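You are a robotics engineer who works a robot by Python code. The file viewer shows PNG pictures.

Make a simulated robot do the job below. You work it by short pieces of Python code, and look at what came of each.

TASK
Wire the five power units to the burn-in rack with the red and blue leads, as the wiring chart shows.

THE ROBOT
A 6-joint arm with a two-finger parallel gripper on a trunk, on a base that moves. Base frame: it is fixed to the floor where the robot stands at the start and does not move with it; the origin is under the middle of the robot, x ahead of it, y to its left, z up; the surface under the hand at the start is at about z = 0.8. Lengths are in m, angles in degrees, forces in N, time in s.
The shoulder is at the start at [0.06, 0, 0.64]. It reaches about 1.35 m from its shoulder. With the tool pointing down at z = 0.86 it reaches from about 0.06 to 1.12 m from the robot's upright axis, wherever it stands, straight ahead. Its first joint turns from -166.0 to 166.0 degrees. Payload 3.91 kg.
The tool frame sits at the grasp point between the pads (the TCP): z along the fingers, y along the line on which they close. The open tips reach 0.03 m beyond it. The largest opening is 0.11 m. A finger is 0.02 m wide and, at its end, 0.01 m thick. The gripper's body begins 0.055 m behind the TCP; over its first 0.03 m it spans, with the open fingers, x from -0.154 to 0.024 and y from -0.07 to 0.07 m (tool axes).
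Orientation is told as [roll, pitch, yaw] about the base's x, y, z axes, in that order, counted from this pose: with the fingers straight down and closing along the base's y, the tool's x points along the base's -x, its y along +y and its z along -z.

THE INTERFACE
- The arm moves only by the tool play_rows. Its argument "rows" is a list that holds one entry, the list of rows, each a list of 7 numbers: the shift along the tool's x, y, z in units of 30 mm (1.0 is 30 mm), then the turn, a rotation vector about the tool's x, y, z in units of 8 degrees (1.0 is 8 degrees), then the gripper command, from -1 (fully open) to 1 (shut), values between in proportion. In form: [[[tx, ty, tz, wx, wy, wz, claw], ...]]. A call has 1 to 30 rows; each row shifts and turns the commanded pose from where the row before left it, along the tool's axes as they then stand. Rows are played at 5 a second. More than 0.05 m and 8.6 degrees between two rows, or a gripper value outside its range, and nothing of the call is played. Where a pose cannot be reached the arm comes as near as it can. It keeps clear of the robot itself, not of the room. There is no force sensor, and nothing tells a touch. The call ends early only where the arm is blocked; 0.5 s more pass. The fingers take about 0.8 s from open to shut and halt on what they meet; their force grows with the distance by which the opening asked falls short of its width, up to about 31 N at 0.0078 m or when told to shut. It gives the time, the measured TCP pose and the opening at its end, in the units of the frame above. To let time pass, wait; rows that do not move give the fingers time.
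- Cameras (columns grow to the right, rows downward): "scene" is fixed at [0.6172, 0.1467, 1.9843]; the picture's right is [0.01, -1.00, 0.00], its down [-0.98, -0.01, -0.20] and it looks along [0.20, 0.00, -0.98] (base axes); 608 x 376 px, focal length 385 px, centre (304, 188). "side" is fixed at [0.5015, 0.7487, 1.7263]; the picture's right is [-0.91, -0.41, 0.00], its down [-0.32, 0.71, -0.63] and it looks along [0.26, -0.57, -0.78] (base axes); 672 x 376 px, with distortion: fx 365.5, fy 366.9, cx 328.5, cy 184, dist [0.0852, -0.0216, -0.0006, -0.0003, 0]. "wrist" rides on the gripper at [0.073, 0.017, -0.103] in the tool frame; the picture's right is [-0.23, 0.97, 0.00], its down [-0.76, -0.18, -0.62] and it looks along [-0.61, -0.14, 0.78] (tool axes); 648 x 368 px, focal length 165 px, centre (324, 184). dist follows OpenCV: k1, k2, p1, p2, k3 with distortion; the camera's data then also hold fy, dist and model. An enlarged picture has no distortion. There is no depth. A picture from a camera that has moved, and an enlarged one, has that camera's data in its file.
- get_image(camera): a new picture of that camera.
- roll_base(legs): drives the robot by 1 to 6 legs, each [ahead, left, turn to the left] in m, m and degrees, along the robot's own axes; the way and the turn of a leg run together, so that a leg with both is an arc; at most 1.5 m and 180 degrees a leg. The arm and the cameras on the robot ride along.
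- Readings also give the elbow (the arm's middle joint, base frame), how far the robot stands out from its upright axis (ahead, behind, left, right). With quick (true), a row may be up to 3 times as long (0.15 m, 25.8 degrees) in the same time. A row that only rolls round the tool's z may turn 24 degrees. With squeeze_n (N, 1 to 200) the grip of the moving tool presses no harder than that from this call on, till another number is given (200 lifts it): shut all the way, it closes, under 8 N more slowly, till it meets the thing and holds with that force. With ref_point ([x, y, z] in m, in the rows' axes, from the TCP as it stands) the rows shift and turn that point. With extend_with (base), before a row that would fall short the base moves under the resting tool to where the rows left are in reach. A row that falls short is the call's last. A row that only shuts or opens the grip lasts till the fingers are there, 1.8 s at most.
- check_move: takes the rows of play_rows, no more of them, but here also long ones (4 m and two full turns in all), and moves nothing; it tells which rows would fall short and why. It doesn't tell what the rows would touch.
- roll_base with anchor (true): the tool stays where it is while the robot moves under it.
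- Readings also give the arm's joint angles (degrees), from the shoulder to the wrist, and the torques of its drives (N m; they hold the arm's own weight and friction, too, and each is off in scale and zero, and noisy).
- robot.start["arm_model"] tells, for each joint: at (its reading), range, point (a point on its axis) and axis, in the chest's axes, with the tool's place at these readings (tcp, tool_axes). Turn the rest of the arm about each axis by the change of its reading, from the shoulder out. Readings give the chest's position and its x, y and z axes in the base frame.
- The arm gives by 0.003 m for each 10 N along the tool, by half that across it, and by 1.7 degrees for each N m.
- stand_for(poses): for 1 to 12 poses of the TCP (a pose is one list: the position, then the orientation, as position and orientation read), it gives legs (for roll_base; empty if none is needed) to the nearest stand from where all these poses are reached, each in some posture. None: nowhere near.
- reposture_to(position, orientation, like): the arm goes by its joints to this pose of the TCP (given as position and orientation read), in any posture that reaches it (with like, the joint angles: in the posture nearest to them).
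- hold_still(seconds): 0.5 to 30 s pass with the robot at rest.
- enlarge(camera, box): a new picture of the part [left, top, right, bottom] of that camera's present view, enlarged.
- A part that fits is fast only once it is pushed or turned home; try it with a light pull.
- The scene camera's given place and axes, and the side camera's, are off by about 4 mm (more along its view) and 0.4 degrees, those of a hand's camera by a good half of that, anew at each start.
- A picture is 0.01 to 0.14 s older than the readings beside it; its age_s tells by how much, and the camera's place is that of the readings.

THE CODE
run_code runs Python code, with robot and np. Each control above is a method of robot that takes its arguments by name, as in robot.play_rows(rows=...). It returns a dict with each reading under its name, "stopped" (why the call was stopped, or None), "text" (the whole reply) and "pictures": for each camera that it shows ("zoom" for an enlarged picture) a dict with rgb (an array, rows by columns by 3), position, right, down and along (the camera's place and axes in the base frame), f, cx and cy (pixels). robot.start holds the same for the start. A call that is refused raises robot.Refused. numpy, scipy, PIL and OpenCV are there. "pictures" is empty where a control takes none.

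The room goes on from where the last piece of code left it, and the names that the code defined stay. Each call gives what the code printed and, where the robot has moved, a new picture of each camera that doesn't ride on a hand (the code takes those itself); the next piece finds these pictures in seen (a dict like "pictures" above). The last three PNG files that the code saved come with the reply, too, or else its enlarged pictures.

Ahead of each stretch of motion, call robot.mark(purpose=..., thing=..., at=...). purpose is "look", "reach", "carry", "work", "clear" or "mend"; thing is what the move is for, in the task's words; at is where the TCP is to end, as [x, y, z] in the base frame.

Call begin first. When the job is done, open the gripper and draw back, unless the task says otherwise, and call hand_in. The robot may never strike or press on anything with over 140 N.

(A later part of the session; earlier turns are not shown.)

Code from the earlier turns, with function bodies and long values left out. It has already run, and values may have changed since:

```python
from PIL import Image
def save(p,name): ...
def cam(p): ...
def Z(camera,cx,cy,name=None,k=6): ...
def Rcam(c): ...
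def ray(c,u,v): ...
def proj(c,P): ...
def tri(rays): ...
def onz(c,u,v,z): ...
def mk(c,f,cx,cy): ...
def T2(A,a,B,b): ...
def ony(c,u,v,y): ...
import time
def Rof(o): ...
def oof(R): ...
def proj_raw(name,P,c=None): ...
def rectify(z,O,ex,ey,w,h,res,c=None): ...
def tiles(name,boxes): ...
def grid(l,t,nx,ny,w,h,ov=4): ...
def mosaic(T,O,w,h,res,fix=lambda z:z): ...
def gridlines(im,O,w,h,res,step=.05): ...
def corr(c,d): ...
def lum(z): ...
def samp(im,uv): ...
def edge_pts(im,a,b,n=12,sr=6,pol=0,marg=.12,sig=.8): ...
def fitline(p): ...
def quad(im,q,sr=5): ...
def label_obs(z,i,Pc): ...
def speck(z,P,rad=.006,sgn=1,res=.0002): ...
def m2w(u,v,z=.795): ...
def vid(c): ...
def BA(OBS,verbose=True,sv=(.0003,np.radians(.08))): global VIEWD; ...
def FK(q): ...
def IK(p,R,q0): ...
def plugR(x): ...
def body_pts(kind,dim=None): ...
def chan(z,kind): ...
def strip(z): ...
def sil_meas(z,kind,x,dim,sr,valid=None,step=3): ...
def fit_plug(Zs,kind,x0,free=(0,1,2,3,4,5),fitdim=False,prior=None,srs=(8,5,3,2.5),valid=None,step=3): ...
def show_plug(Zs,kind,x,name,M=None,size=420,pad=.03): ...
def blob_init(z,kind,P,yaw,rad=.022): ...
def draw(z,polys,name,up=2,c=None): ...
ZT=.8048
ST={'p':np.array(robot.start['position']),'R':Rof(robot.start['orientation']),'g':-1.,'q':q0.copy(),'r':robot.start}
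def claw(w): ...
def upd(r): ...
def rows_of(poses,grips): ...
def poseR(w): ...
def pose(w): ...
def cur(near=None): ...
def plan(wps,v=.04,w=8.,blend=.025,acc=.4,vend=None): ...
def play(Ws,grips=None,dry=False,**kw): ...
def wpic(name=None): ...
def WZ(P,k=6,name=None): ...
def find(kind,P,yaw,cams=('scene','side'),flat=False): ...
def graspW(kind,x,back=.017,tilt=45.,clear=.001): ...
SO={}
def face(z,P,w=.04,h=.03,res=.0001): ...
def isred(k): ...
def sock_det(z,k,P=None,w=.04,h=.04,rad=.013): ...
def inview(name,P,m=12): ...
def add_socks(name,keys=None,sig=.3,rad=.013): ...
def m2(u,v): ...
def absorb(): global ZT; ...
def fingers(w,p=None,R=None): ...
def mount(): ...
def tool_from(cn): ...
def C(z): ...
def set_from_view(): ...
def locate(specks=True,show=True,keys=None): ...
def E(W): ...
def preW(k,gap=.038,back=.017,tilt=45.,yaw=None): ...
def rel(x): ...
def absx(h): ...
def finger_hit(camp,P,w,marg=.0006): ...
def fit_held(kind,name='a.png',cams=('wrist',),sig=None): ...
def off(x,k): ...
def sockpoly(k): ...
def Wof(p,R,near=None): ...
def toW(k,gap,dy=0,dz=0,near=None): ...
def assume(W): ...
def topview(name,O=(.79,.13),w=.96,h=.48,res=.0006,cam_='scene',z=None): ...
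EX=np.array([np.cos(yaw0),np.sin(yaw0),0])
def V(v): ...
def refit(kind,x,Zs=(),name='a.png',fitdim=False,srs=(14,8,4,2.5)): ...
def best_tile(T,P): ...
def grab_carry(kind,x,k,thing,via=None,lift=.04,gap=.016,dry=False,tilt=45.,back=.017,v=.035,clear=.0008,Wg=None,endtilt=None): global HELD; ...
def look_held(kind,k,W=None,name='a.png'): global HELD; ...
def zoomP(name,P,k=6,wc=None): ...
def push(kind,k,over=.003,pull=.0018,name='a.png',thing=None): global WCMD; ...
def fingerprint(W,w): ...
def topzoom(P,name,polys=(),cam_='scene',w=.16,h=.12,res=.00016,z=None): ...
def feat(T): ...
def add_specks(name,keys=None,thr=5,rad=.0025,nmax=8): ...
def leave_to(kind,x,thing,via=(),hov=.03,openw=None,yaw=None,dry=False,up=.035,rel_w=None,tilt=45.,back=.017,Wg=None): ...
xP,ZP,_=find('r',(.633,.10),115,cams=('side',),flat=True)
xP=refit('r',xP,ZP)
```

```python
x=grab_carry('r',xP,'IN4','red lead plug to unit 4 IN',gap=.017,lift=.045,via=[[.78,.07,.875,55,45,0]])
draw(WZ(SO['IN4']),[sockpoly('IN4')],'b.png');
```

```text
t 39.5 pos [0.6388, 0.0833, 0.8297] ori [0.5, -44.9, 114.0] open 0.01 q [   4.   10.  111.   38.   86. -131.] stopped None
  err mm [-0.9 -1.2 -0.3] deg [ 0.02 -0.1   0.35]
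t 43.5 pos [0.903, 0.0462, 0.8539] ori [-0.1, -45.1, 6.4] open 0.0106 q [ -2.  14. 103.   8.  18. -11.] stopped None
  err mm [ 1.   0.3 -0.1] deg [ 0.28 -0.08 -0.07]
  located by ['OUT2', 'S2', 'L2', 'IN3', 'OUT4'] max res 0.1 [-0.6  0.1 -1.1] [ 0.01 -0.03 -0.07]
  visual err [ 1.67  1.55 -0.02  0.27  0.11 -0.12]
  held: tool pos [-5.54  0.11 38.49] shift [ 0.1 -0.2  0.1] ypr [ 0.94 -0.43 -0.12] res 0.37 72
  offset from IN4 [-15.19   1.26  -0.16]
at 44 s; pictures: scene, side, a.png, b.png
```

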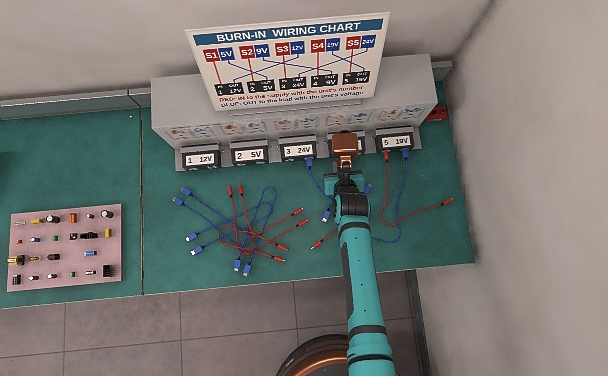

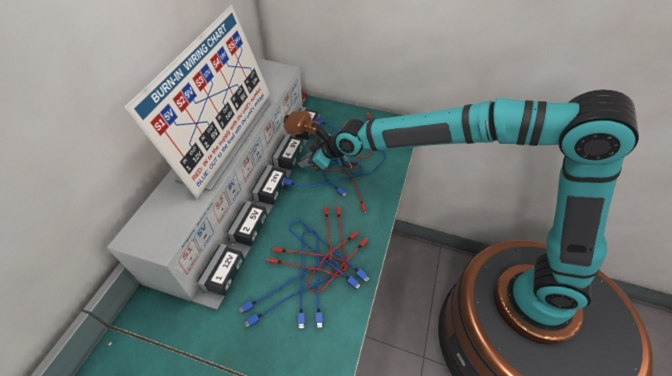

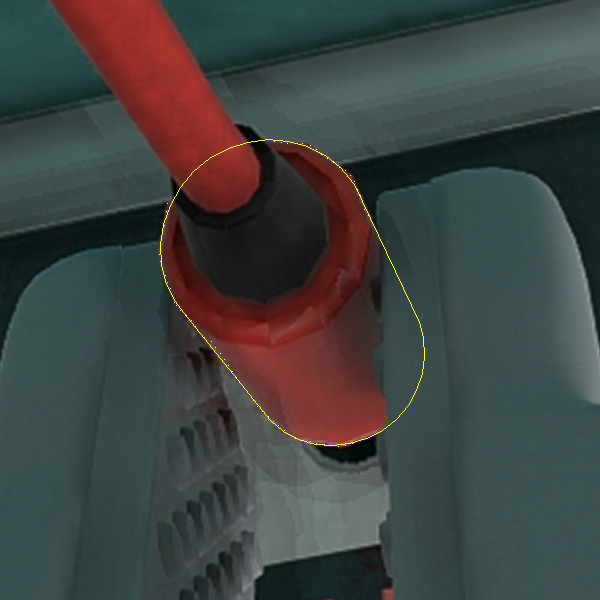

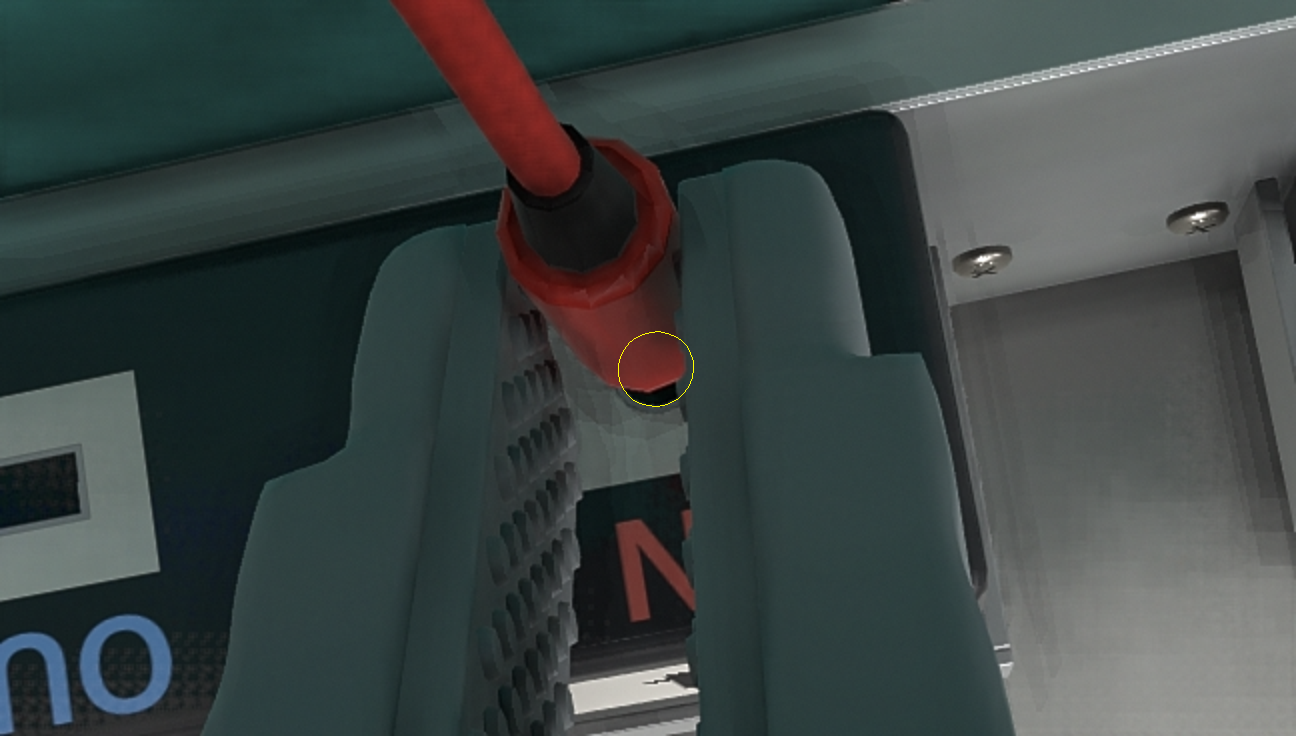

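```python
x=push('r','IN4',name=None)
topview('a.png'); topview('b.png',cam_='side')
T=tiles('scene',grid(175,170,2,2,102,63)); 
for t in T: t['name']='scene'
O=[.72,.33,ZT+.005]; gridlines(mosaic(T,O,.36,.28,.00025,C),O,.36,.28,.00025,.02).save('c.png')
```

```text
t 45.6 pos [0.9176, 0.0474, 0.8533] ori [0.1, -44.7, 5.6] open 0.0106 q [ -3.  15. 101.   7.  19.  -8.] stopped None
  err mm [ 0.3 -0.6 -1.1] deg [ 0.29 -0.15  0.07]
  torque change [ 3.43 -3.04 -0.04 -0.29 -0.32 -0.18  0.06]
  located by ['S2', 'L2', 'IN3', 'OUT4'] max res 0.1 [0.2 0.5 0.2] [-0.01  0.01  0.01]
  visual err [ 0.54 -0.32 -0.53  0.18 -0.13  0.05]
  held: tool pos [-5.73  0.25 38.28] shift [-0.2  0.1 -0.2] ypr [ 0.7  -0.92  0.05] res 0.34 72
  offset from IN4 [-1.3  -0.19 -0.28]
at 47 s; pictures: scene, side, a.png, b.png, c.png
```

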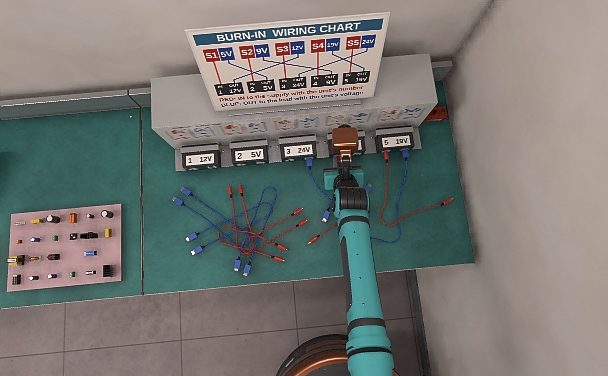

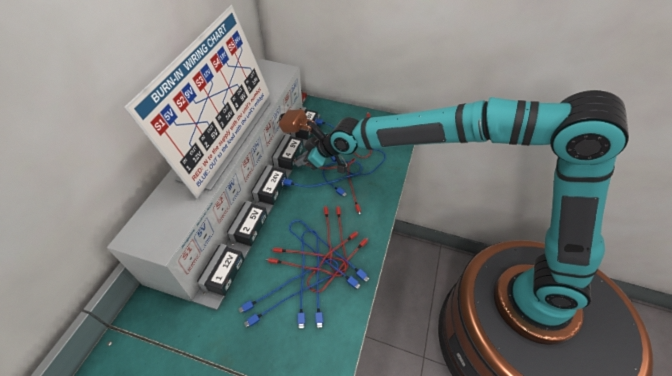

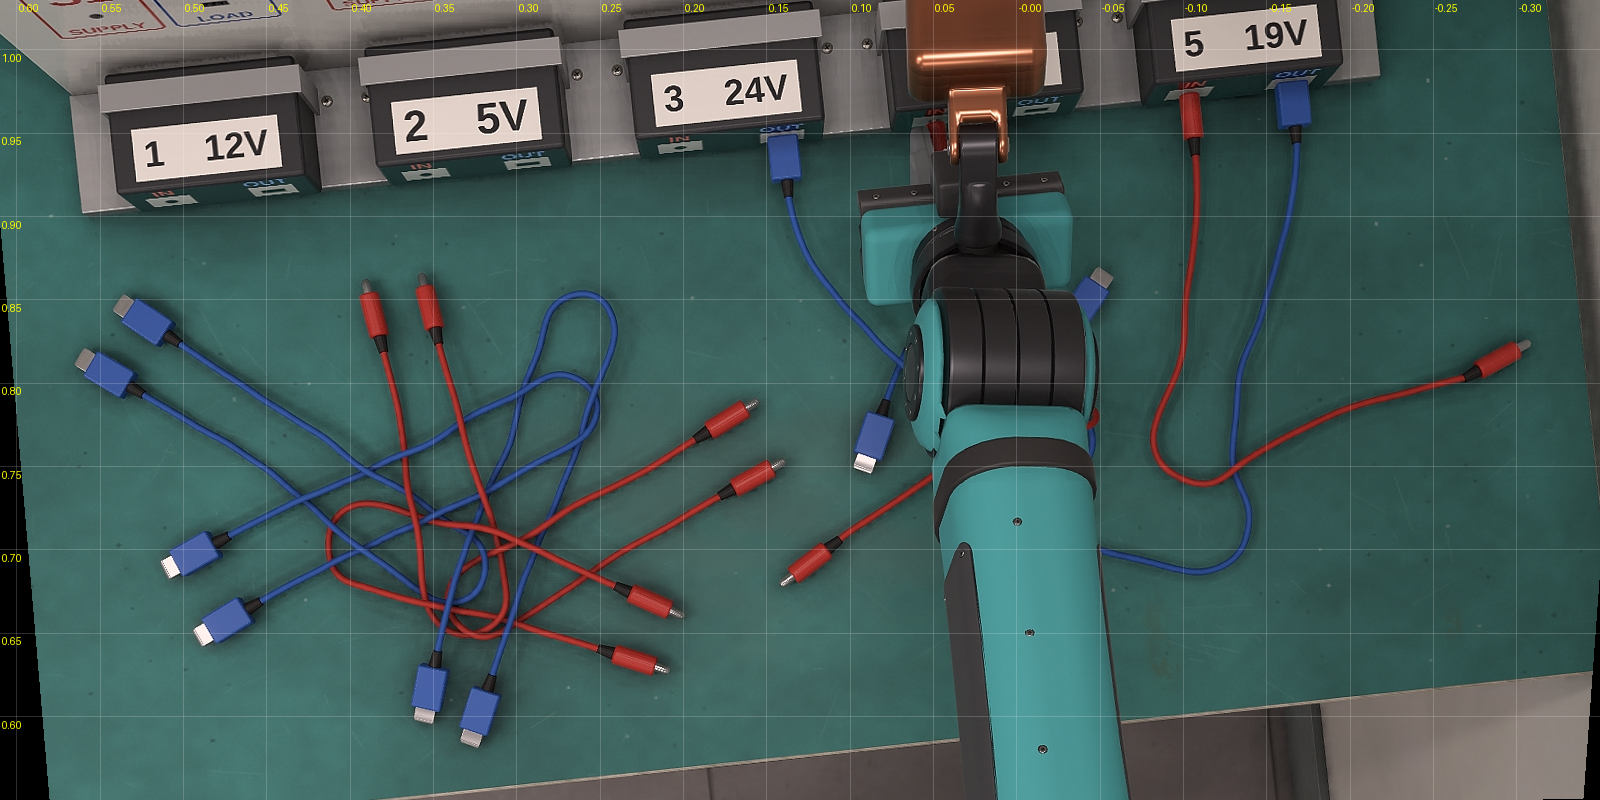

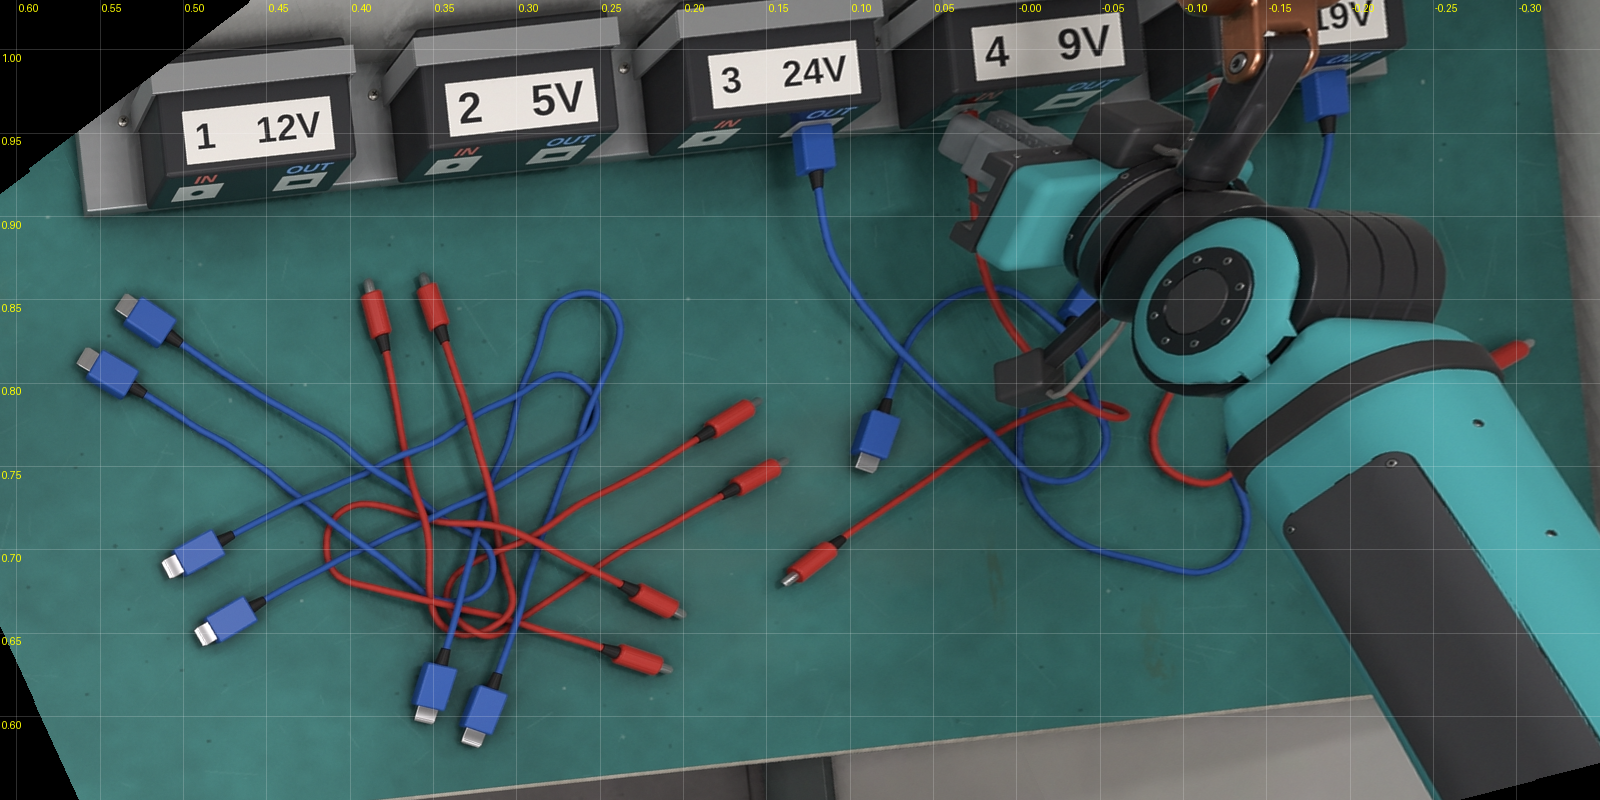

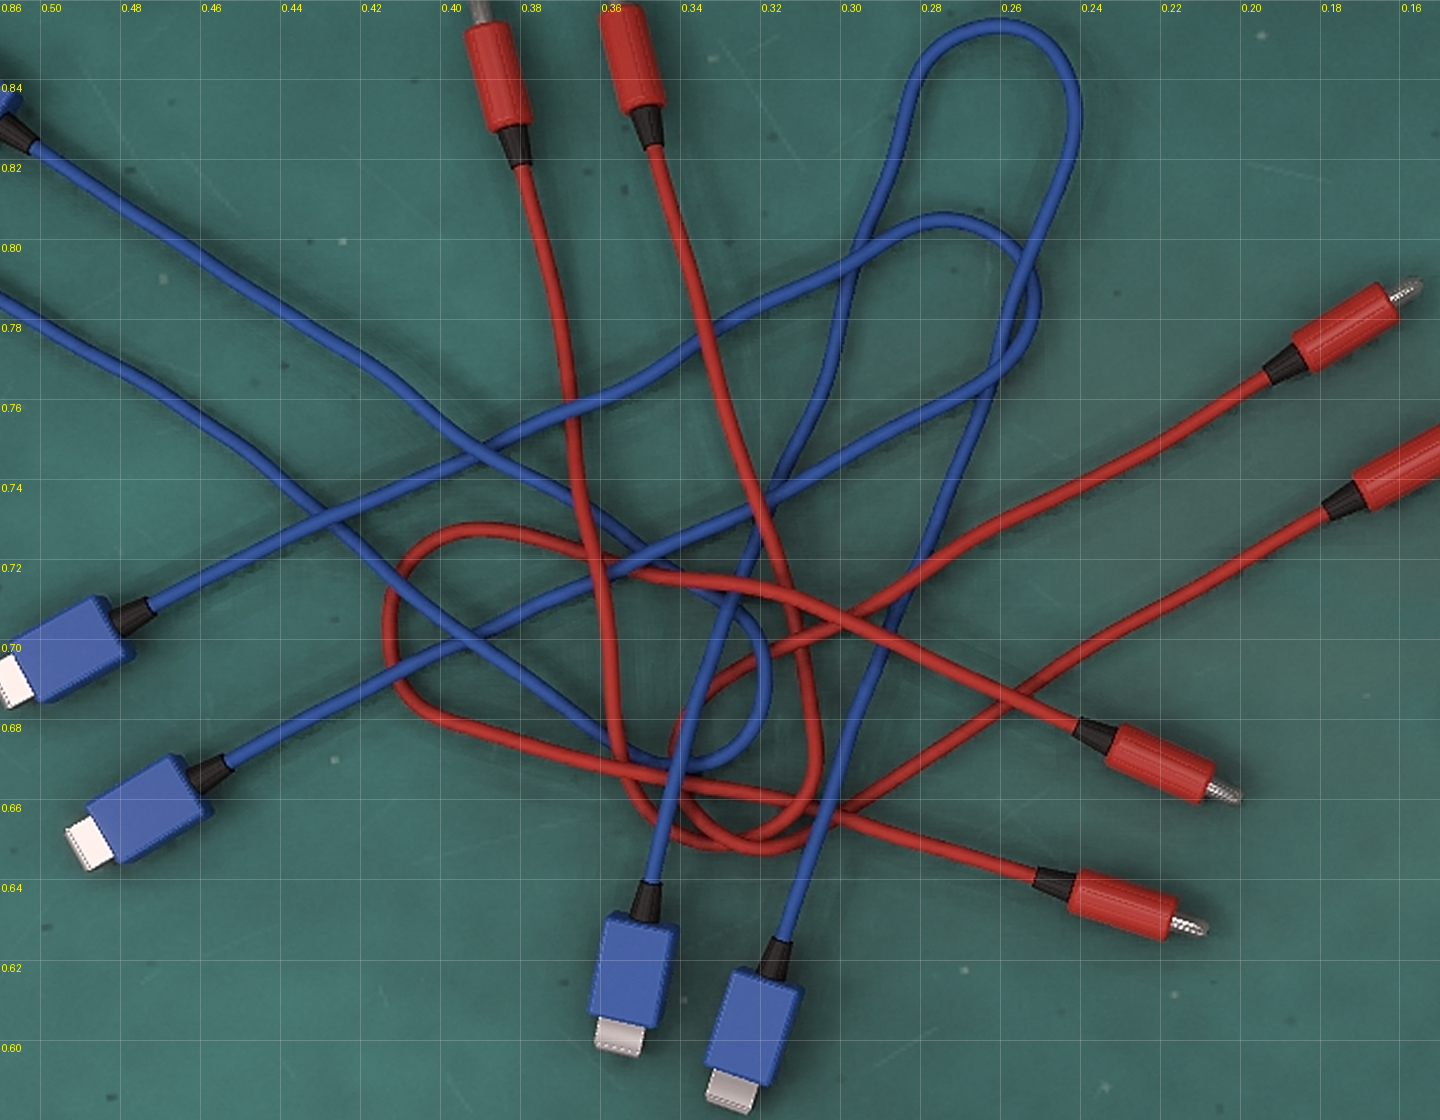

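```python
def gapview(k,name,cams=('scene','side')):
    ims=[]
    for n in cams:
        z=zoomP(n,SO[k],wc=ST['wc']); u,v=proj(C(z),SO[k]); I=Image.fromarray(z['rgb']).transform((600,600),Image.EXTENT,(u-50,v-50,u+50,v+50),Image.BICUBIC); ims.append(np.array(I))
    Image.fromarray(np.concatenate(ims,1)).save(name)
gapview('IN4','a.png')
tq0=np.array(ST['r']['joint torques'])
robot.mark(purpose='mend',thing='push red plug fully into unit 4 IN',at=[float(v) for v in pose(toW('IN4',0))[0]])
Ws=np.array([toW('IN4',g) for g in(-.001,-.003,-.0045)]); assume(WCMD); r=play(Ws,1.); WCMD=Ws[-1]
print((np.array(r['joint torques'])-tq0).round(2))
x=look_held('r','IN4',WCMD,'c.png'); gapview('IN4','b.png')
```

```text
t 47.8 pos [0.9198, 0.0478, 0.854] ori [0.5, -43.2, 4.7] open 0.0106 q [ -3.  16. 100.   5.  22.  -6.] stopped None
  err mm [-4.3 -1.  -0.8] deg [ 0.18 -0.61  0.36]
[ 1.27  3.01  0.26 -3.51 -0.02 -1.65 -0.05]
  located by ['L2', 'IN3', 'OUT4'] max res 0.1 [-0.6 -0.2 -0.8] [ 0.03 -0.05 -0.01]
  visual err [-3.89 -0.63  0.07  0.14 -0.63  0.34]
  held: tool pos [-5.66  0.23 38.2 ] shift [ 0.1 -0.  -0.1] ypr [0.06 0.78 0.34] res 0.27 73
  offset from IN4 [ 0.46 -0.19 -0.11]
at 48 s; pictures: scene, side, a.png, c.png, b.png
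```

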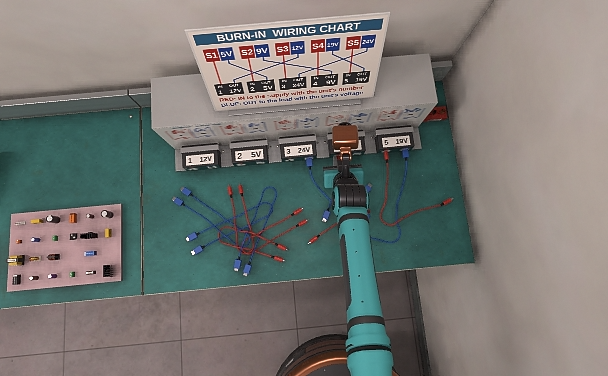

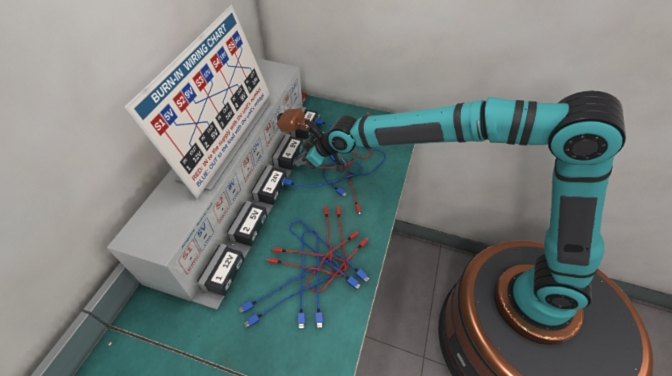

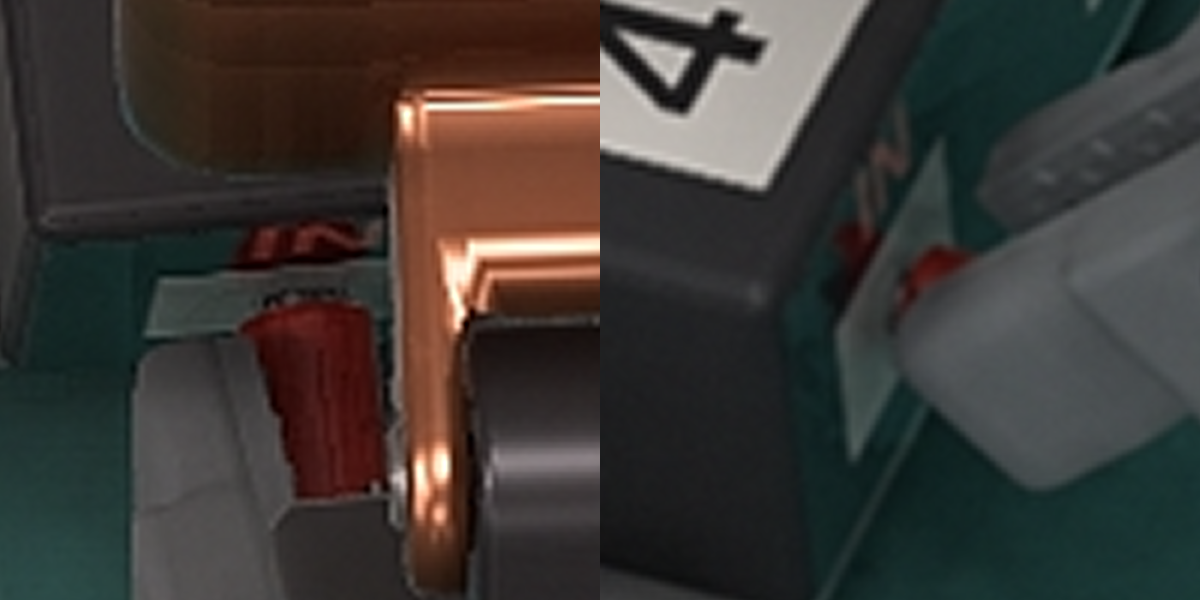

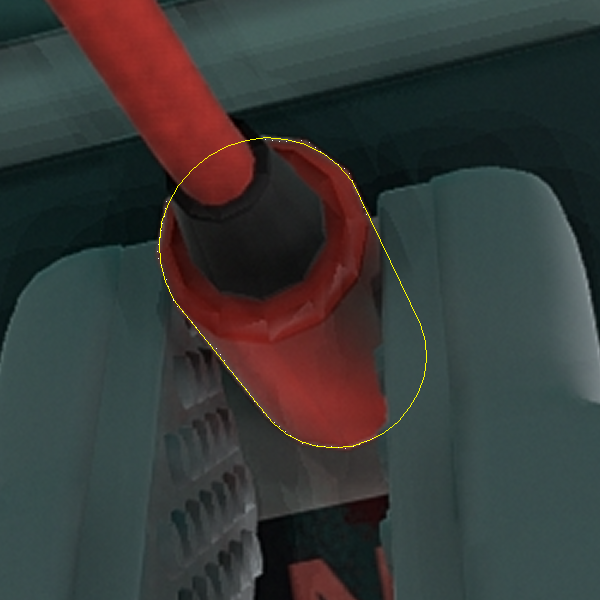

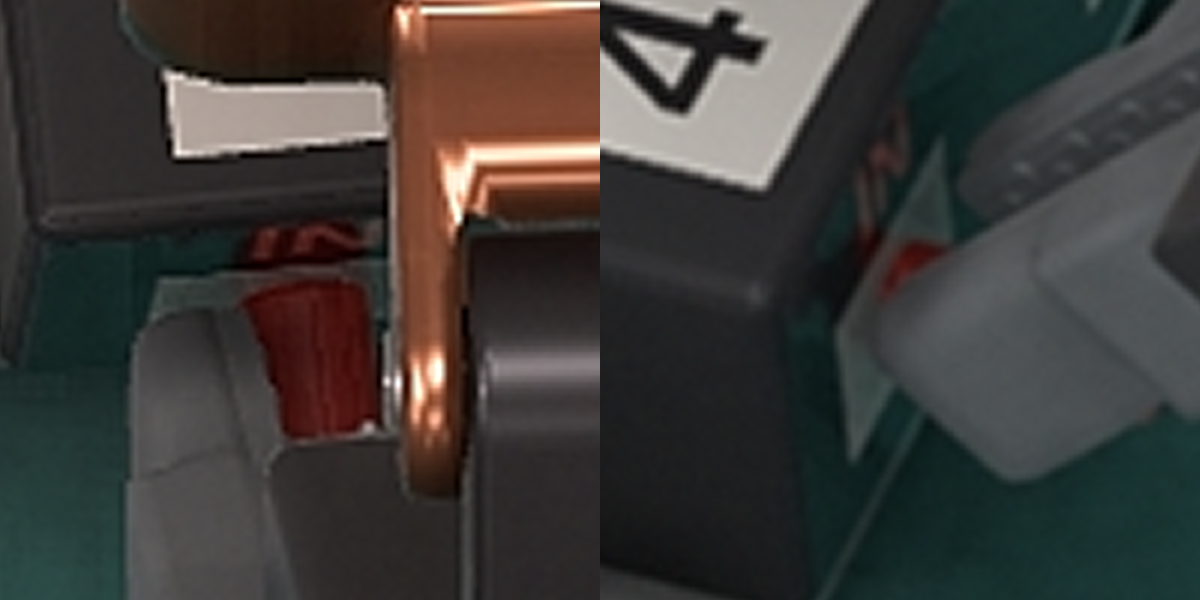

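```python
W=WCMD-V(EX*.006); assume(WCMD); r=play(np.array([WCMD-V(EX*.003),W]),1.); WCMD=W
print((np.array(r['joint torques'])-tq0).round(2))
x=look_held('r','IN4',WCMD,None); gapview('IN4','b.png')
import shutil,os; print([ (c,shutil.which(c)) for c in('gcc','cc','clang','g++')],os.cpu_count())
try:
    import numba; print('numba')
except Exception as e: print(e)
```

```text
t 48.4 pos [0.9201, 0.0468, 0.8539] ori [0.6, -44.0, 4.5] open 0.0106 q [ -3.  15. 100.   6.  20.  -7.] stopped None
  err mm [ 2.3 -1.3 -0.7] deg [0.06 0.19 0.43]
[ 2.11  1.26  0.2   3.25 -0.27  2.14 -0.01]
  located by ['L2', 'IN3', 'OUT4'] max res 0.1 [ 0.5 -1.  -0.1] [ 0.21  0.   -0.01]
  visual err [ 2.23 -0.06 -0.22  0.19  0.08  0.4 ]
  held: tool pos [-5.65  0.24 38.16] shift [ 0.  0. -0.] ypr [0.13 0.   0.4 ] res 0.27 72
  offset from IN4 [ 0.57 -0.25 -0.17]
[('gcc', None), ('cc', None), ('clang', None), ('g++', None)] 2
No module named 'numba'
at 48 s; pictures: scene, side, b.png
```

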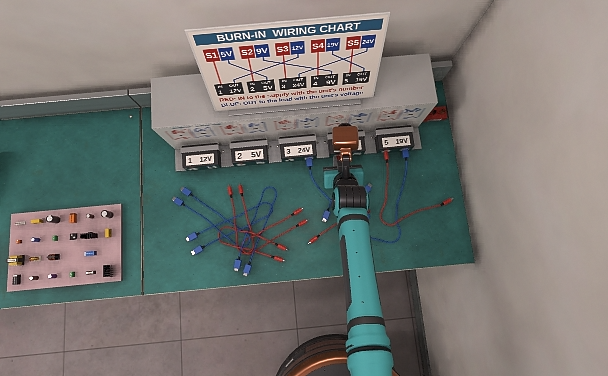

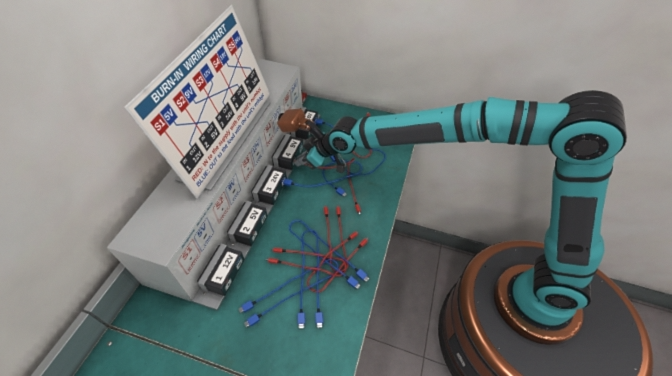

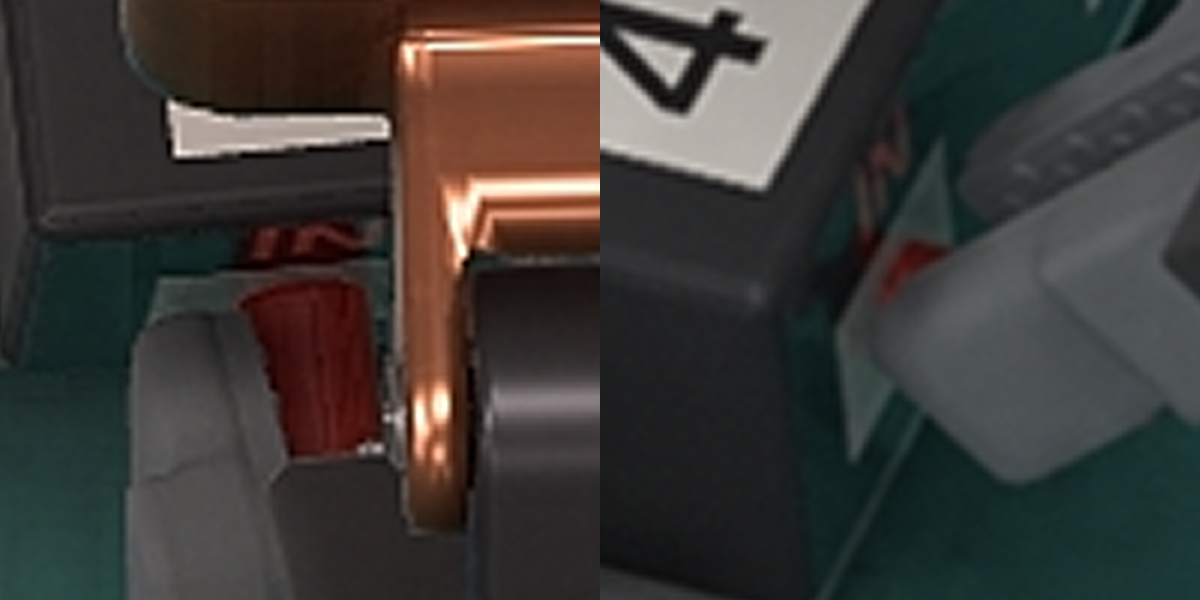

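```python
src=r'''
import numpy as np, random, pickle, sys, time
def px(u,v): return (0.72+.14-v*.00025,0.33+.18-u*.00025)
# each lead: tip a, boot a, ..., boot b, tip b
RAW={
'R1':[(478,-10),(521,167),(556,300),(572,408),(580,497),(594,555),(600,575),(612,700),(620,755),(624,770),(645,812),(685,840),(718,846),(752,838),(790,815),(803,803),(816,770),(808,690),(800,636),(790,598),(762,500),(706,337),(655,150),(612,-30)],
'R2':[(1422,283),(1268,376),(1160,446),(990,530),(906,583),(842,618),(800,636),(762,655),(700,700),(676,735),(673,760),(677,778),(700,815),(735,842),(765,849),(818,833),(848,812),(1012,700),(1110,636),(1325,512),(1490,412)],
'R3':[(1242,798),(1076,726),(1012,700),(880,640),(842,618),(790,598),(738,584),(670,577),(622,562),(594,555),(520,532),(470,528),(425,545),(402,578),(388,625),(400,678),(435,714),(540,748),(624,770),(677,780),(803,803),(828,811),(848,816),(940,852),(1036,881),(1208,928)],
'B1':[(-120,50),(36,148),(250,290),(390,378),(482,452),(580,497),(643,555),(670,577),(730,604),(755,630),(765,670),(755,725),(720,758),(680,766),(668,765),(620,755),(472,636),(402,578),(328,517),(240,447),(0,297),(-80,250),(-220,160)],
'B2':[(0,680),(153,606),(328,517),(482,452),(572,408),(640,382),(706,337),(780,297),(858,254),(910,224),(950,219),(1000,238),(1024,266),(1035,300),(1022,345),(990,378),(880,433),(770,495),(643,555),(600,575),(472,636),(400,678),(230,762),(78,848)],
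'B3':[(618,1050),(652,882),(667,826),(681,772),(700,690),(730,604),(738,584),(756,520),(790,460),(822,390),(858,254),(893,170),(918,75),(960,32),(1005,24),(1050,50),(1074,110),(1060,185),(1024,266),(990,385),(945,500),(906,583),(884,640),(848,740),(828,811),(818,838),(783,940),(730,1108)]}
OVER=[('B2','B1',328,517),('B1','B2',482,452),('B2','R1',572,408),('R1','B2',706,337),('B2','B3',858,254),('B3','B2',1024,266),('B2','B3',990,380),('R1','B2',762,500),('B2','B3',765,498),('R1','B3',764,505),
('R1','B1',580,497),('R1','R3',594,555),('R1','B2',600,575),('B2','R3',622,562),('B2','B1',643,555),('R3','B1',670,577),('R3','B3',738,584),('B3','B1',730,604),('R3','R1',790,598),('R3','R2',842,618),('R3','B3',884,640),('R2','B3',906,583),('R2','R1',800,636),('B1','R2',762,655),('B3','R2',700,700),('B1','R2',673,763),('B3','B1',682,766),('R1','B1',620,755),('R3','R1',624,770),('B3','R3',679,780),('R3','R2',677,780),('B3','R2',678,782),('B3','R1',667,826),('R2','R1',738,842),('R1','R3',803,803),('B3','R3',828,811),('B3','R2',818,833),('R3','R2',845,815),('R3','R2',1012,700),('B1','R3',402,578),('B2','R3',400,678),('B1','B2',472,636)]
YW=np.radians(6.05); EX=np.array([np.cos(YW),np.sin(YW)]); EY=np.array([-np.sin(YW),np.cos(YW)])
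LAT={}
for i in range(5):
    c=.373-.15*i; LAT['IN%d'%(i+1)]=c+.03; LAT['OUT%d'%(i+1)]=c-.03; LAT['S%d'%(i+1)]=c+.032; LAT['L%d'%(i+1)]=c-.032
def inter(P,Q):
    a=P[:-1,None];d=(P[1:]-P[:-1])[:,None];b=Q[None,:-1];e=(Q[1:]-Q[:-1])[None]
    den=d[...,0]*e[...,1]-d[...,1]*e[...,0]; den=np.where(den==0,1e-30,den); w=b-a
    s=(w[...,0]*e[...,1]-w[...,1]*e[...,0])/den; t=(w[...,0]*d[...,1]-w[...,1]*d[...,0])/den
    I,J=np.nonzero((s>0)&(s<1)&(t>0)&(t<1))
    return [(i,s[i,j],j,t[i,j],np.sign(den[i,j])) for i,j in zip(I,J)]
def arc(P): return np.r_[0,np.cumsum(np.linalg.norm(np.diff(P,axis=0),axis=1))]
def initial(RAW=RAW,OVER=OVER):
    rs=np.random.RandomState(0); P={k:np.array([px(*p) for p in v])+rs.randn(len(v),2)*2e-5 for k,v in RAW.items()}; S={k:arc(p) for k,p in P.items()}; X=[]; N=list(P)
    for i,a in enumerate(N):
        for b in N[i+1:]:
            for m,s,n,t,sg in inter(P[a],P[b]):
                q=P[a][m]+s*(P[a][m+1]-P[a][m]); o=min([o for o in OVER if {o[0],o[1]}=={a,b}],key=lambda o:np.linalg.norm(q-px(*o[2:])))
                assert np.linalg.norm(q-px(*o[2:]))<.012,(a,b,q)
                sa=S[a][m]+s*(S[a][m+1]-S[a][m]); sb=S[b][n]+t*(S[b][n+1]-S[b][n])
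                X.append((a,sa,b,sb,sg) if o[0]==a else (b,sb,a,sa,-sg))
    return P,S,X
def at(P,S,s): return np.array([np.interp(s,S,P[:,0]),np.interp(s,S,P[:,1])])
def move(st,k,end,sock):
    P,S,X=dict(st[0]),dict(st[1]),st[2]; p,s=P[k],S[k]
    und=[x[3] for x in X if x[2]==k]; mid=(s[0]+s[-1])/2
    if end==0: c=min(und+[mid])-.0025; c=max(c,s[0]+1e-4); keep=s>c; X=[x for x in X if not(x[0]==k and x[1]<c)]; gone=c-s[0]
    else: c=max(und+[mid])+.0025; c=min(c,s[-1]-1e-4); keep=s<c; X=[x for x in X if not(x[0]==k and x[1]>c)]; gone=s[-1]-c
    q=at(p,s,c); e=EY*LAT[sock]; new=np.array([q,e+EX*(.885 if sock[0] in 'IO' else .88),e+EX*1.1]); a=arc(new); sn=c-a if end==0 else c+a
    if end==0: old=np.r_[[q],p[keep]]; so=np.r_[c,s[keep]]
    else: old=np.r_[p[keep],[q]]; so=np.r_[s[keep],c]
    P[k],S[k]=old,so; X=list(X)
    for b in P:
        for m,u,n,t,sg in inter(new,P[b]):
            sa=sn[m]+u*(sn[m+1]-sn[m]); sb=S[b][n]+t*(S[b][n+1]-S[b][n])
            if b==k and abs(sa-sb)<1e-6: continue
            X.append((k,sa,b,sb,sg*(-1 if end==0 else 1)))
    if end==0: P[k],S[k]=np.r_[new[:0:-1],old],np.r_[sn[:0:-1],so]
    else: P[k],S[k]=np.r_[old,new[1:]],np.r_[so,sn[1:]]
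    return (P,S,X),new,a[1]+(.03 if sock[0] in 'IO' else .16)-(gone-.044),gone
def gauss(st):
    G={k:[] for k in st[0]}
    for i,x in enumerate(st[2]): G[x[0]].append((x[1],i+1)); G[x[2]].append((x[3],-i-1))
    return {k:[c for _,c in sorted(v)] for k,v in G.items()},{i+1:x[4] for i,x in enumerate(st[2])}
def simplify(G,sg,n=150,rnd=random):
    G={k:list(v) for k,v in G.items()}; it=0
    while it<n:
        pos={c:(v,i) for v in G.values() for i,c in enumerate(v)}; rm=None; T=[]
        def nb(c):
            v,i=pos[c]; return ([v[i-1]] if i else [])+v[i+1:i+2]
        for v in G.values():
            for a,b in zip(v,v[1:]):
                if a==-b: rm={a,b}; break
                if a>0 and b>0:
                    na=nb(-a)
                    if -b in na and sg[a]!=sg[b]: rm={a,b,-a,-b}; break
                    nbb=nb(-b)
                    for c in na:
                        if -c in nbb and abs(c) not in(a,b): T.append((a,b,c))
            if rm: break
        if rm:
            for k in G: G[k]=[c for c in G[k] if c not in rm]
            it=0; continue
        if not T: break
        a,b,c=rnd.choice(T)
        for u,w in((a,b),(-a,c),(-b,-c)):
            v,i=pos[u]; _,j=pos[w]; v[i],v[j]=v[j],v[i]
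        it+=1
    return G
def segd(P,q):
    a=P[:-1];d=P[1:]-a;t=np.clip(((q-a)*d).sum(1)/(d*d).sum(1),0,1);return np.linalg.norm(a+t[:,None]*d-q,axis=1).min()
RT={'1':('IN1','S1'),'2':('IN2','S2'),'3':('IN3','S3'),'X':('OUT4','L2'),'Y':('OUT1','L3'),'Z':('OUT2','L1')}
WT={'XY':1.3,'XZ':1,'YZ':.7,'1X':5,'2X':2,'3X':1,'1Y':1.2,'2Y':1,'3Y':1.2,'1Z':.7,'2Z':.5,'3Z':.7,'12':1.2,'23':1.2,'13':4}
def evaluate(st0,role,flip,order,n=60,verbose=False,done=()):
    st=st0; pen=0; free=set(order); arcs=[s for s in done if s[0] in 'SL']; log=[]
    for k,e in order:
        sock=RT[role[k]][e^flip[k]]; free.discard((k,e)); st,new,pull,gone=move(st,k,e,sock); note=''
        if sock[0] in 'IO':
            for a in arcs:
                d=abs(LAT[a]-LAT[sock])
                if d<.04: pen+=5; note+=' underarc'
                elif d<.1: pen+=1.5; note+=' neararc'
        else: arcs.append(sock)
        for k2,e2 in free:
            p=st[0][k2]; q=(p[0]+p[1])/2 if e2==0 else (p[-1]+p[-2])/2
            if segd(new,q)<.025: pen+=4; note+=' covers'+k2+'ab'[e2]
        if (k,1-e) in free and pull>.15: pen+=(pull-.15)*15
        log.append('%s%s>%s(%.2f%s)'%(k,'ab'[e],sock,pull,note))
    G,sg=gauss(st); G=simplify(G,sg,n); own={c:k for k,v in G.items() for c in v}; cnt={}
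    for c in own:
        if c>0: p=''.join(sorted(role[own[c]]+role[own[-c]])); cnt[p]=cnt.get(p,0)+1
    cost=sum(WT.get(p,.4)*m for p,m in cnt.items())
    if verbose:
        print(' '.join(log)); print(cnt,'cost',round(cost,1),'pen',round(pen,1))
        for k,v in G.items(): print('  ',k,role[k],RT[role[k]][flip[k]],' '.join(('o' if c>0 else 'u')+role[own[-c]] for c in v),RT[role[k]][1-flip[k]])
    return cost+pen
def anneal(st0,secs,seed,iters=1500):
    random.seed(seed); t0=time.time(); out=[]
    while time.time()-t0<secs:
        role=dict(zip(['R1','R2','R3'],random.sample('123',3))); role.update(zip(['B1','B2','B3'],random.sample('XYZ',3))); flip={k:random.randint(0,1) for k in role}
        order=[(k,e) for k in role for e in(0,1)]; random.shuffle(order); c=evaluate(st0,role,flip,order); best=(c,role,flip,order)
        for i in range(iters):
            T=3*(1-i/iters)+.3; r2,f2,o2=dict(role),dict(flip),list(order); u=random.random()
            if u<.12: a,b=random.sample(random.choice([['R1','R2','R3'],['B1','B2','B3']]),2); r2[a],r2[b]=r2[b],r2[a]
            elif u<.3:
                k=random.choice(list(role)); f2[k]^=1
                if random.random()<.5: o2=[(a,1-e) if a==k else (a,e) for a,e in o2]
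            else: x=o2.pop(random.randrange(12)); o2.insert(random.randrange(12),x)
            c2=evaluate(st0,r2,f2,o2)
            if c2<c or random.random()<np.exp((c-c2)/T):
                c,role,flip,order=c2,r2,f2,o2
                if c<best[0]: best=(c,role,flip,order)
        out.append(best); pickle.dump(out,open('sa%d.pkl'%seed,'wb'))
if __name__=='__main__': anneal(initial(),float(sys.argv[1]),int(sys.argv[2]))
'''
open('weave.py','w').write(src)
import sys,importlib; sys.path.insert(0,'.'); import weave; importlib.reload(weave)
st0=weave.initial(); print(len(st0[2]),{k:round(s[-2]-s[1],3) for k,s in st0[1].items()})
G,sg=weave.gauss(st0); own={c:k for k,v in G.items() for c in v}
for k,v in G.items(): print(k,' '.join(('o' if c>0 else 'u')+own[-c] for c in v))
t=time.time()
weave.evaluate(st0,dict(R1='2',R2='3',R3='1',B1='Z',B2='Y',B3='X'),dict(R1=1,R2=0,R3=0,B1=0,B2=0,B3=1),[('B1',0),('R3',0),('R2',0),('R1',1),('B3',1),('B2',0),('R1',0),('B1',1),('B2',1),('B3',0),('R3',1),('R2',1)],verbose=True); print(time.time()-t)
import subprocess
PR=[subprocess.Popen([sys.executable,'weave.py','420',str(s)],env=dict(os.environ,OMP_NUM_THREADS='1',OPENBLAS_NUM_THREADS='1')) for s in(1,2)]
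```

```text
42 {'R1': np.float64(0.379), 'R2': np.float64(0.379), 'R3': np.float64(0.377), 'B1': np.float64(0.496), 'B2': np.float64(0.49), 'B3': np.float64(0.489)}
R1 uB2 oB1 oR3 oB2 oB1 uR3 uB3 uR2 oR3 uR2 uR3 oB3 oB2 oB2
R2 oB3 uR3 oR1 uB1 uB3 uB1 uR3 uB3 oR1 uB3 uR3 uR3
R3 oR2 oB3 oR2 oR1 oB3 oB1 uB2 uR1 uB1 uB2 oR1 oR2 uB3 uR1 uB3 oR2
B1 oB2 uR1 uB2 uR3 uB3 oR2 uB3 oR2 uR1 oB2 oR3 uB2
B2 oB1 uB1 oR1 uR1 oB3 uB3 oB3 oB3 uR1 oB1 oR3 uR1 uB1 oR3
B3 oR1 oR2 oR3 oB1 oR2 oB1 uR3 uR1 uB2 uB2 oB2 uB2 uR2 uR3 oR3 oR2
B1a>OUT2(0.02) R3a>IN1(0.10) R2a>IN3(0.10) R1b>IN2(0.06) B3b>OUT4(0.19) B2a>OUT1(0.05) R1a>S2(0.19) B1b>L1(0.13) B2b>L3(0.37) B3a>L2(0.19) R3b>S1(0.36) R2b>S3(0.21)
{'2Z': 4, '2Y': 6, '12': 6, '2X': 2, '3Y': 4, '3X': 2, '23': 2, '33': 1, '1Y': 4, '13': 2, '11': 1, 'YZ': 6, '1Z': 2, 'XY': 7, 'YY': 1} cost 57.1 pen 0.5
   R1 2 S2 uY uY uZ oZ u1 oY oZ u1 o1 u1 u3 o1 u1 u3 oY oX uX uY uZ oY IN2
   R2 3 IN3 u3 uY oY oX oY o2 u1 u1 o2 oX oY o3 S3
   R3 1 IN1 uY oY uZ uY o2 oY uZ u1 u2 o2 o3 u2 o2 o3 o1 o2 S1
   B1 Z OUT2 oY o2 uY o2 u2 uY o1 u2 oY uY o1 oY L1
   B2 Y OUT1 o1 u1 uZ o2 u2 uZ uY uX u3 oX uX oX oX uX u3 u2 oZ u1 u2 uZ oZ o1 o2 oZ o2 oY uX o3 u3 L3
   B3 X L2 oY oY o2 u2 u3 oY uY uY oY uY u3 OUT4
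0.027191162109375
at 48 s; pictures: none, as the robot has not moved
```

```python
import pickle
t=time.time()
while time.time()-t<100 and any(p.poll() is None for p in PR): time.sleep(5)
print(os.listdir('.')[:0],[p.poll() for p in PR])
def results(seeds):
    out=[]
    for s in seeds:
        if os.path.exists('sa%d.pkl'%s): out+=pickle.load(open('sa%d.pkl'%s,'rb'))
    return sorted(out,key=lambda r:r[0])
print([round(r[0],1) for r in results((1,2))])
```

```text
[] [None, None]
[np.float64(33.2), np.float64(33.2), np.float64(33.3), 41.3, np.float64(42.1), np.float64(46.3)]
at 48 s; pictures: none, as the robot has not moved
```

```python
t=time.time()
while time.time()-t<340 and any(p.poll() is None for p in PR): time.sleep(5)
RS=results((1,2)); print([round(float(r[0]),1) for r in RS])
for r in RS[:4]: weave.evaluate(st0,*r[1:],n=400,verbose=True)
```

```text
[32.8, 33.2, 33.2, 33.2, 33.2, 33.2, 33.2, 33.3, 33.3, 39.1, 40.1, 41.3, 41.3, 41.3, 41.3, 41.3, 41.3, 41.3, 41.3, 41.5, 41.5, 41.5, 41.5, 41.5, 42.1, 42.7, 44.6, 46.3, 46.3]
R1b>IN3(0.11) B2a>OUT2(0.10) R3a>IN2(0.05) R1a>S3(0.31) B3a>L2(0.19) B1a>OUT1(0.00) B1b>L3(0.25) B2b>L1(0.20) R2a>IN1(0.11 neararc) B3b>OUT4(0.21) R3b>S2(0.29) R2b>S1(0.20)
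{'3Z': 4, '23': 6, '3X': 2, '12': 2, '2Z': 6, '2Y': 2, '22': 1, 'YZ': 2, '3Y': 2, 'XY': 1, 'XZ': 6, 'ZZ': 2} cost 31.7 pen 2.1
   R1 3 S3 uX oZ o2 u2 uZ uZ o2 oZ uY u2 o2 u2 oX uY IN3
   R2 1 IN1 o2 u2 S1
   R3 2 IN2 u3 oZ oZ u2 u3 oZ oY u1 o1 o3 u3 o3 oY oZ o2 oZ oZ o3 S2
   B1 Y OUT1 uZ oZ u2 o3 u2 oX o3 L3
   B2 Z OUT2 u3 u2 u2 o3 uZ oY uY uZ o3 u2 u2 uX oX uX oX oX uX u2 u3 u2 oZ oZ L1
   B3 X L2 o3 oZ oZ uZ uZ oZ uZ uY u3 OUT4
R1b>IN3(0.11) R3a>IN2(0.05) B1a>L3(0.27) B2a>OUT2(0.01) B1b>OUT1(0.01) B3a>L2(0.19) R2a>IN1(0.11) R1a>S3(0.29) B2b>L1(0.22) B3b>OUT4(0.19) R3b>S2(0.29) R2b>S1(0.20)
{'3X': 2, '3Z': 2, '23': 4, '1Z': 2, '12': 2, '2Z': 4, '2Y': 4, '22': 1, '3Y': 2, 'YZ': 4, 'XZ': 6, 'XY': 1} cost 30.9 pen 2.3
   R1 3 S3 oX oZ uY oZ u2 u2 o2 u2 oX uY IN3
   R2 1 IN1 uZ oZ o2 u2 S1
   R3 2 IN2 uZ oZ uY oY u2 uY oZ u1 o1 o3 u3 o3 o3 oZ oY o2 S2
   B1 Y L3 o3 uX oZ o3 o2 u2 uZ oZ u2 o2 uZ OUT1
   B2 Z OUT2 o2 u2 u3 uY uX oX uX oX oX uX u3 oY uY u2 u2 u1 o1 oY L1
   B3 X L2 u3 oY oZ oZ uZ uZ oZ uZ u3 OUT4
R1b>IN3(0.11) R3a>IN2(0.05) B1a>L3(0.27) B2a>OUT2(0.01) B1b>OUT1(0.01) B3a>L2(0.19) R2a>IN1(0.11) B3b>OUT4(0.19) R3b>S2(0.29) R1a>S3(0.29) B2b>L1(0.22) R2b>S1(0.20)
{'3X': 2, '3Z': 2, '23': 4, '1Z': 2, '12': 2, '2Z': 4, '2Y': 4, '22': 1, '3Y': 2, 'YZ': 4, 'XZ': 6, 'XY': 1} cost 30.9 pen 2.3
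   R1 3 S3 oX oZ o2 uY oZ u2 o2 u2 oX uY IN3
   R2 1 IN1 uZ oZ o2 u2 S1
   R3 2 IN2 uZ oZ u2 uY oZ oY uY u1 o1 o3 u3 o3 oZ oY u3 o2 S2
   B1 Y L3 o3 uX oZ u2 o3 o2 uZ u2 o2 oZ uZ OUT1
   B2 Z OUT2 o2 u2 u3 uY uX oX uX oX oX uX u2 u3 u2 oY uY u1 o1 oY L1
   B3 X L2 u3 oY oZ oZ uZ uZ oZ uZ u3 OUT4
R1b>IN3(0.11) R3a>IN2(0.05) B1a>L3(0.27) B2a>OUT2(0.01) B1b>OUT1(0.01) B3a>L2(0.19) R1a>S3(0.29) R2a>IN1(0.11) B3b>OUT4(0.19) R3b>S2(0.29) B2b>L1(0.22) R2b>S1(0.20)
{'3X': 2, '3Z': 2, '23': 4, '1Z': 2, '12': 2, '2Z': 4, '2Y': 4, '22': 1, '3Y': 2, 'XY': 3, 'YZ': 4, 'XZ': 6} cost 33.5 pen 2.3
   R1 3 S3 oX oZ u2 oZ uY u2 o2 u2 oX uY IN3
   R2 1 IN1 uZ oZ o2 u2 S1
   R3 2 IN2 uZ oZ u2 uY oY uY oZ u1 o1 o3 u3 o3 oY oZ o3 o2 S2
   B1 Y L3 o3 oX oX uX u2 o3 oZ o2 u2 uZ oZ o2 uZ OUT1
   B2 Z OUT2 o2 u2 u3 uX oX uX oX oX uX u2 u3 uY oY uY u2 u1 o1 oY L1
   B3 X L2 u3 oZ oZ oY uY uZ uZ oZ uZ uY u3 OUT4
at 48 s; pictures: none, as the robot has not moved
```

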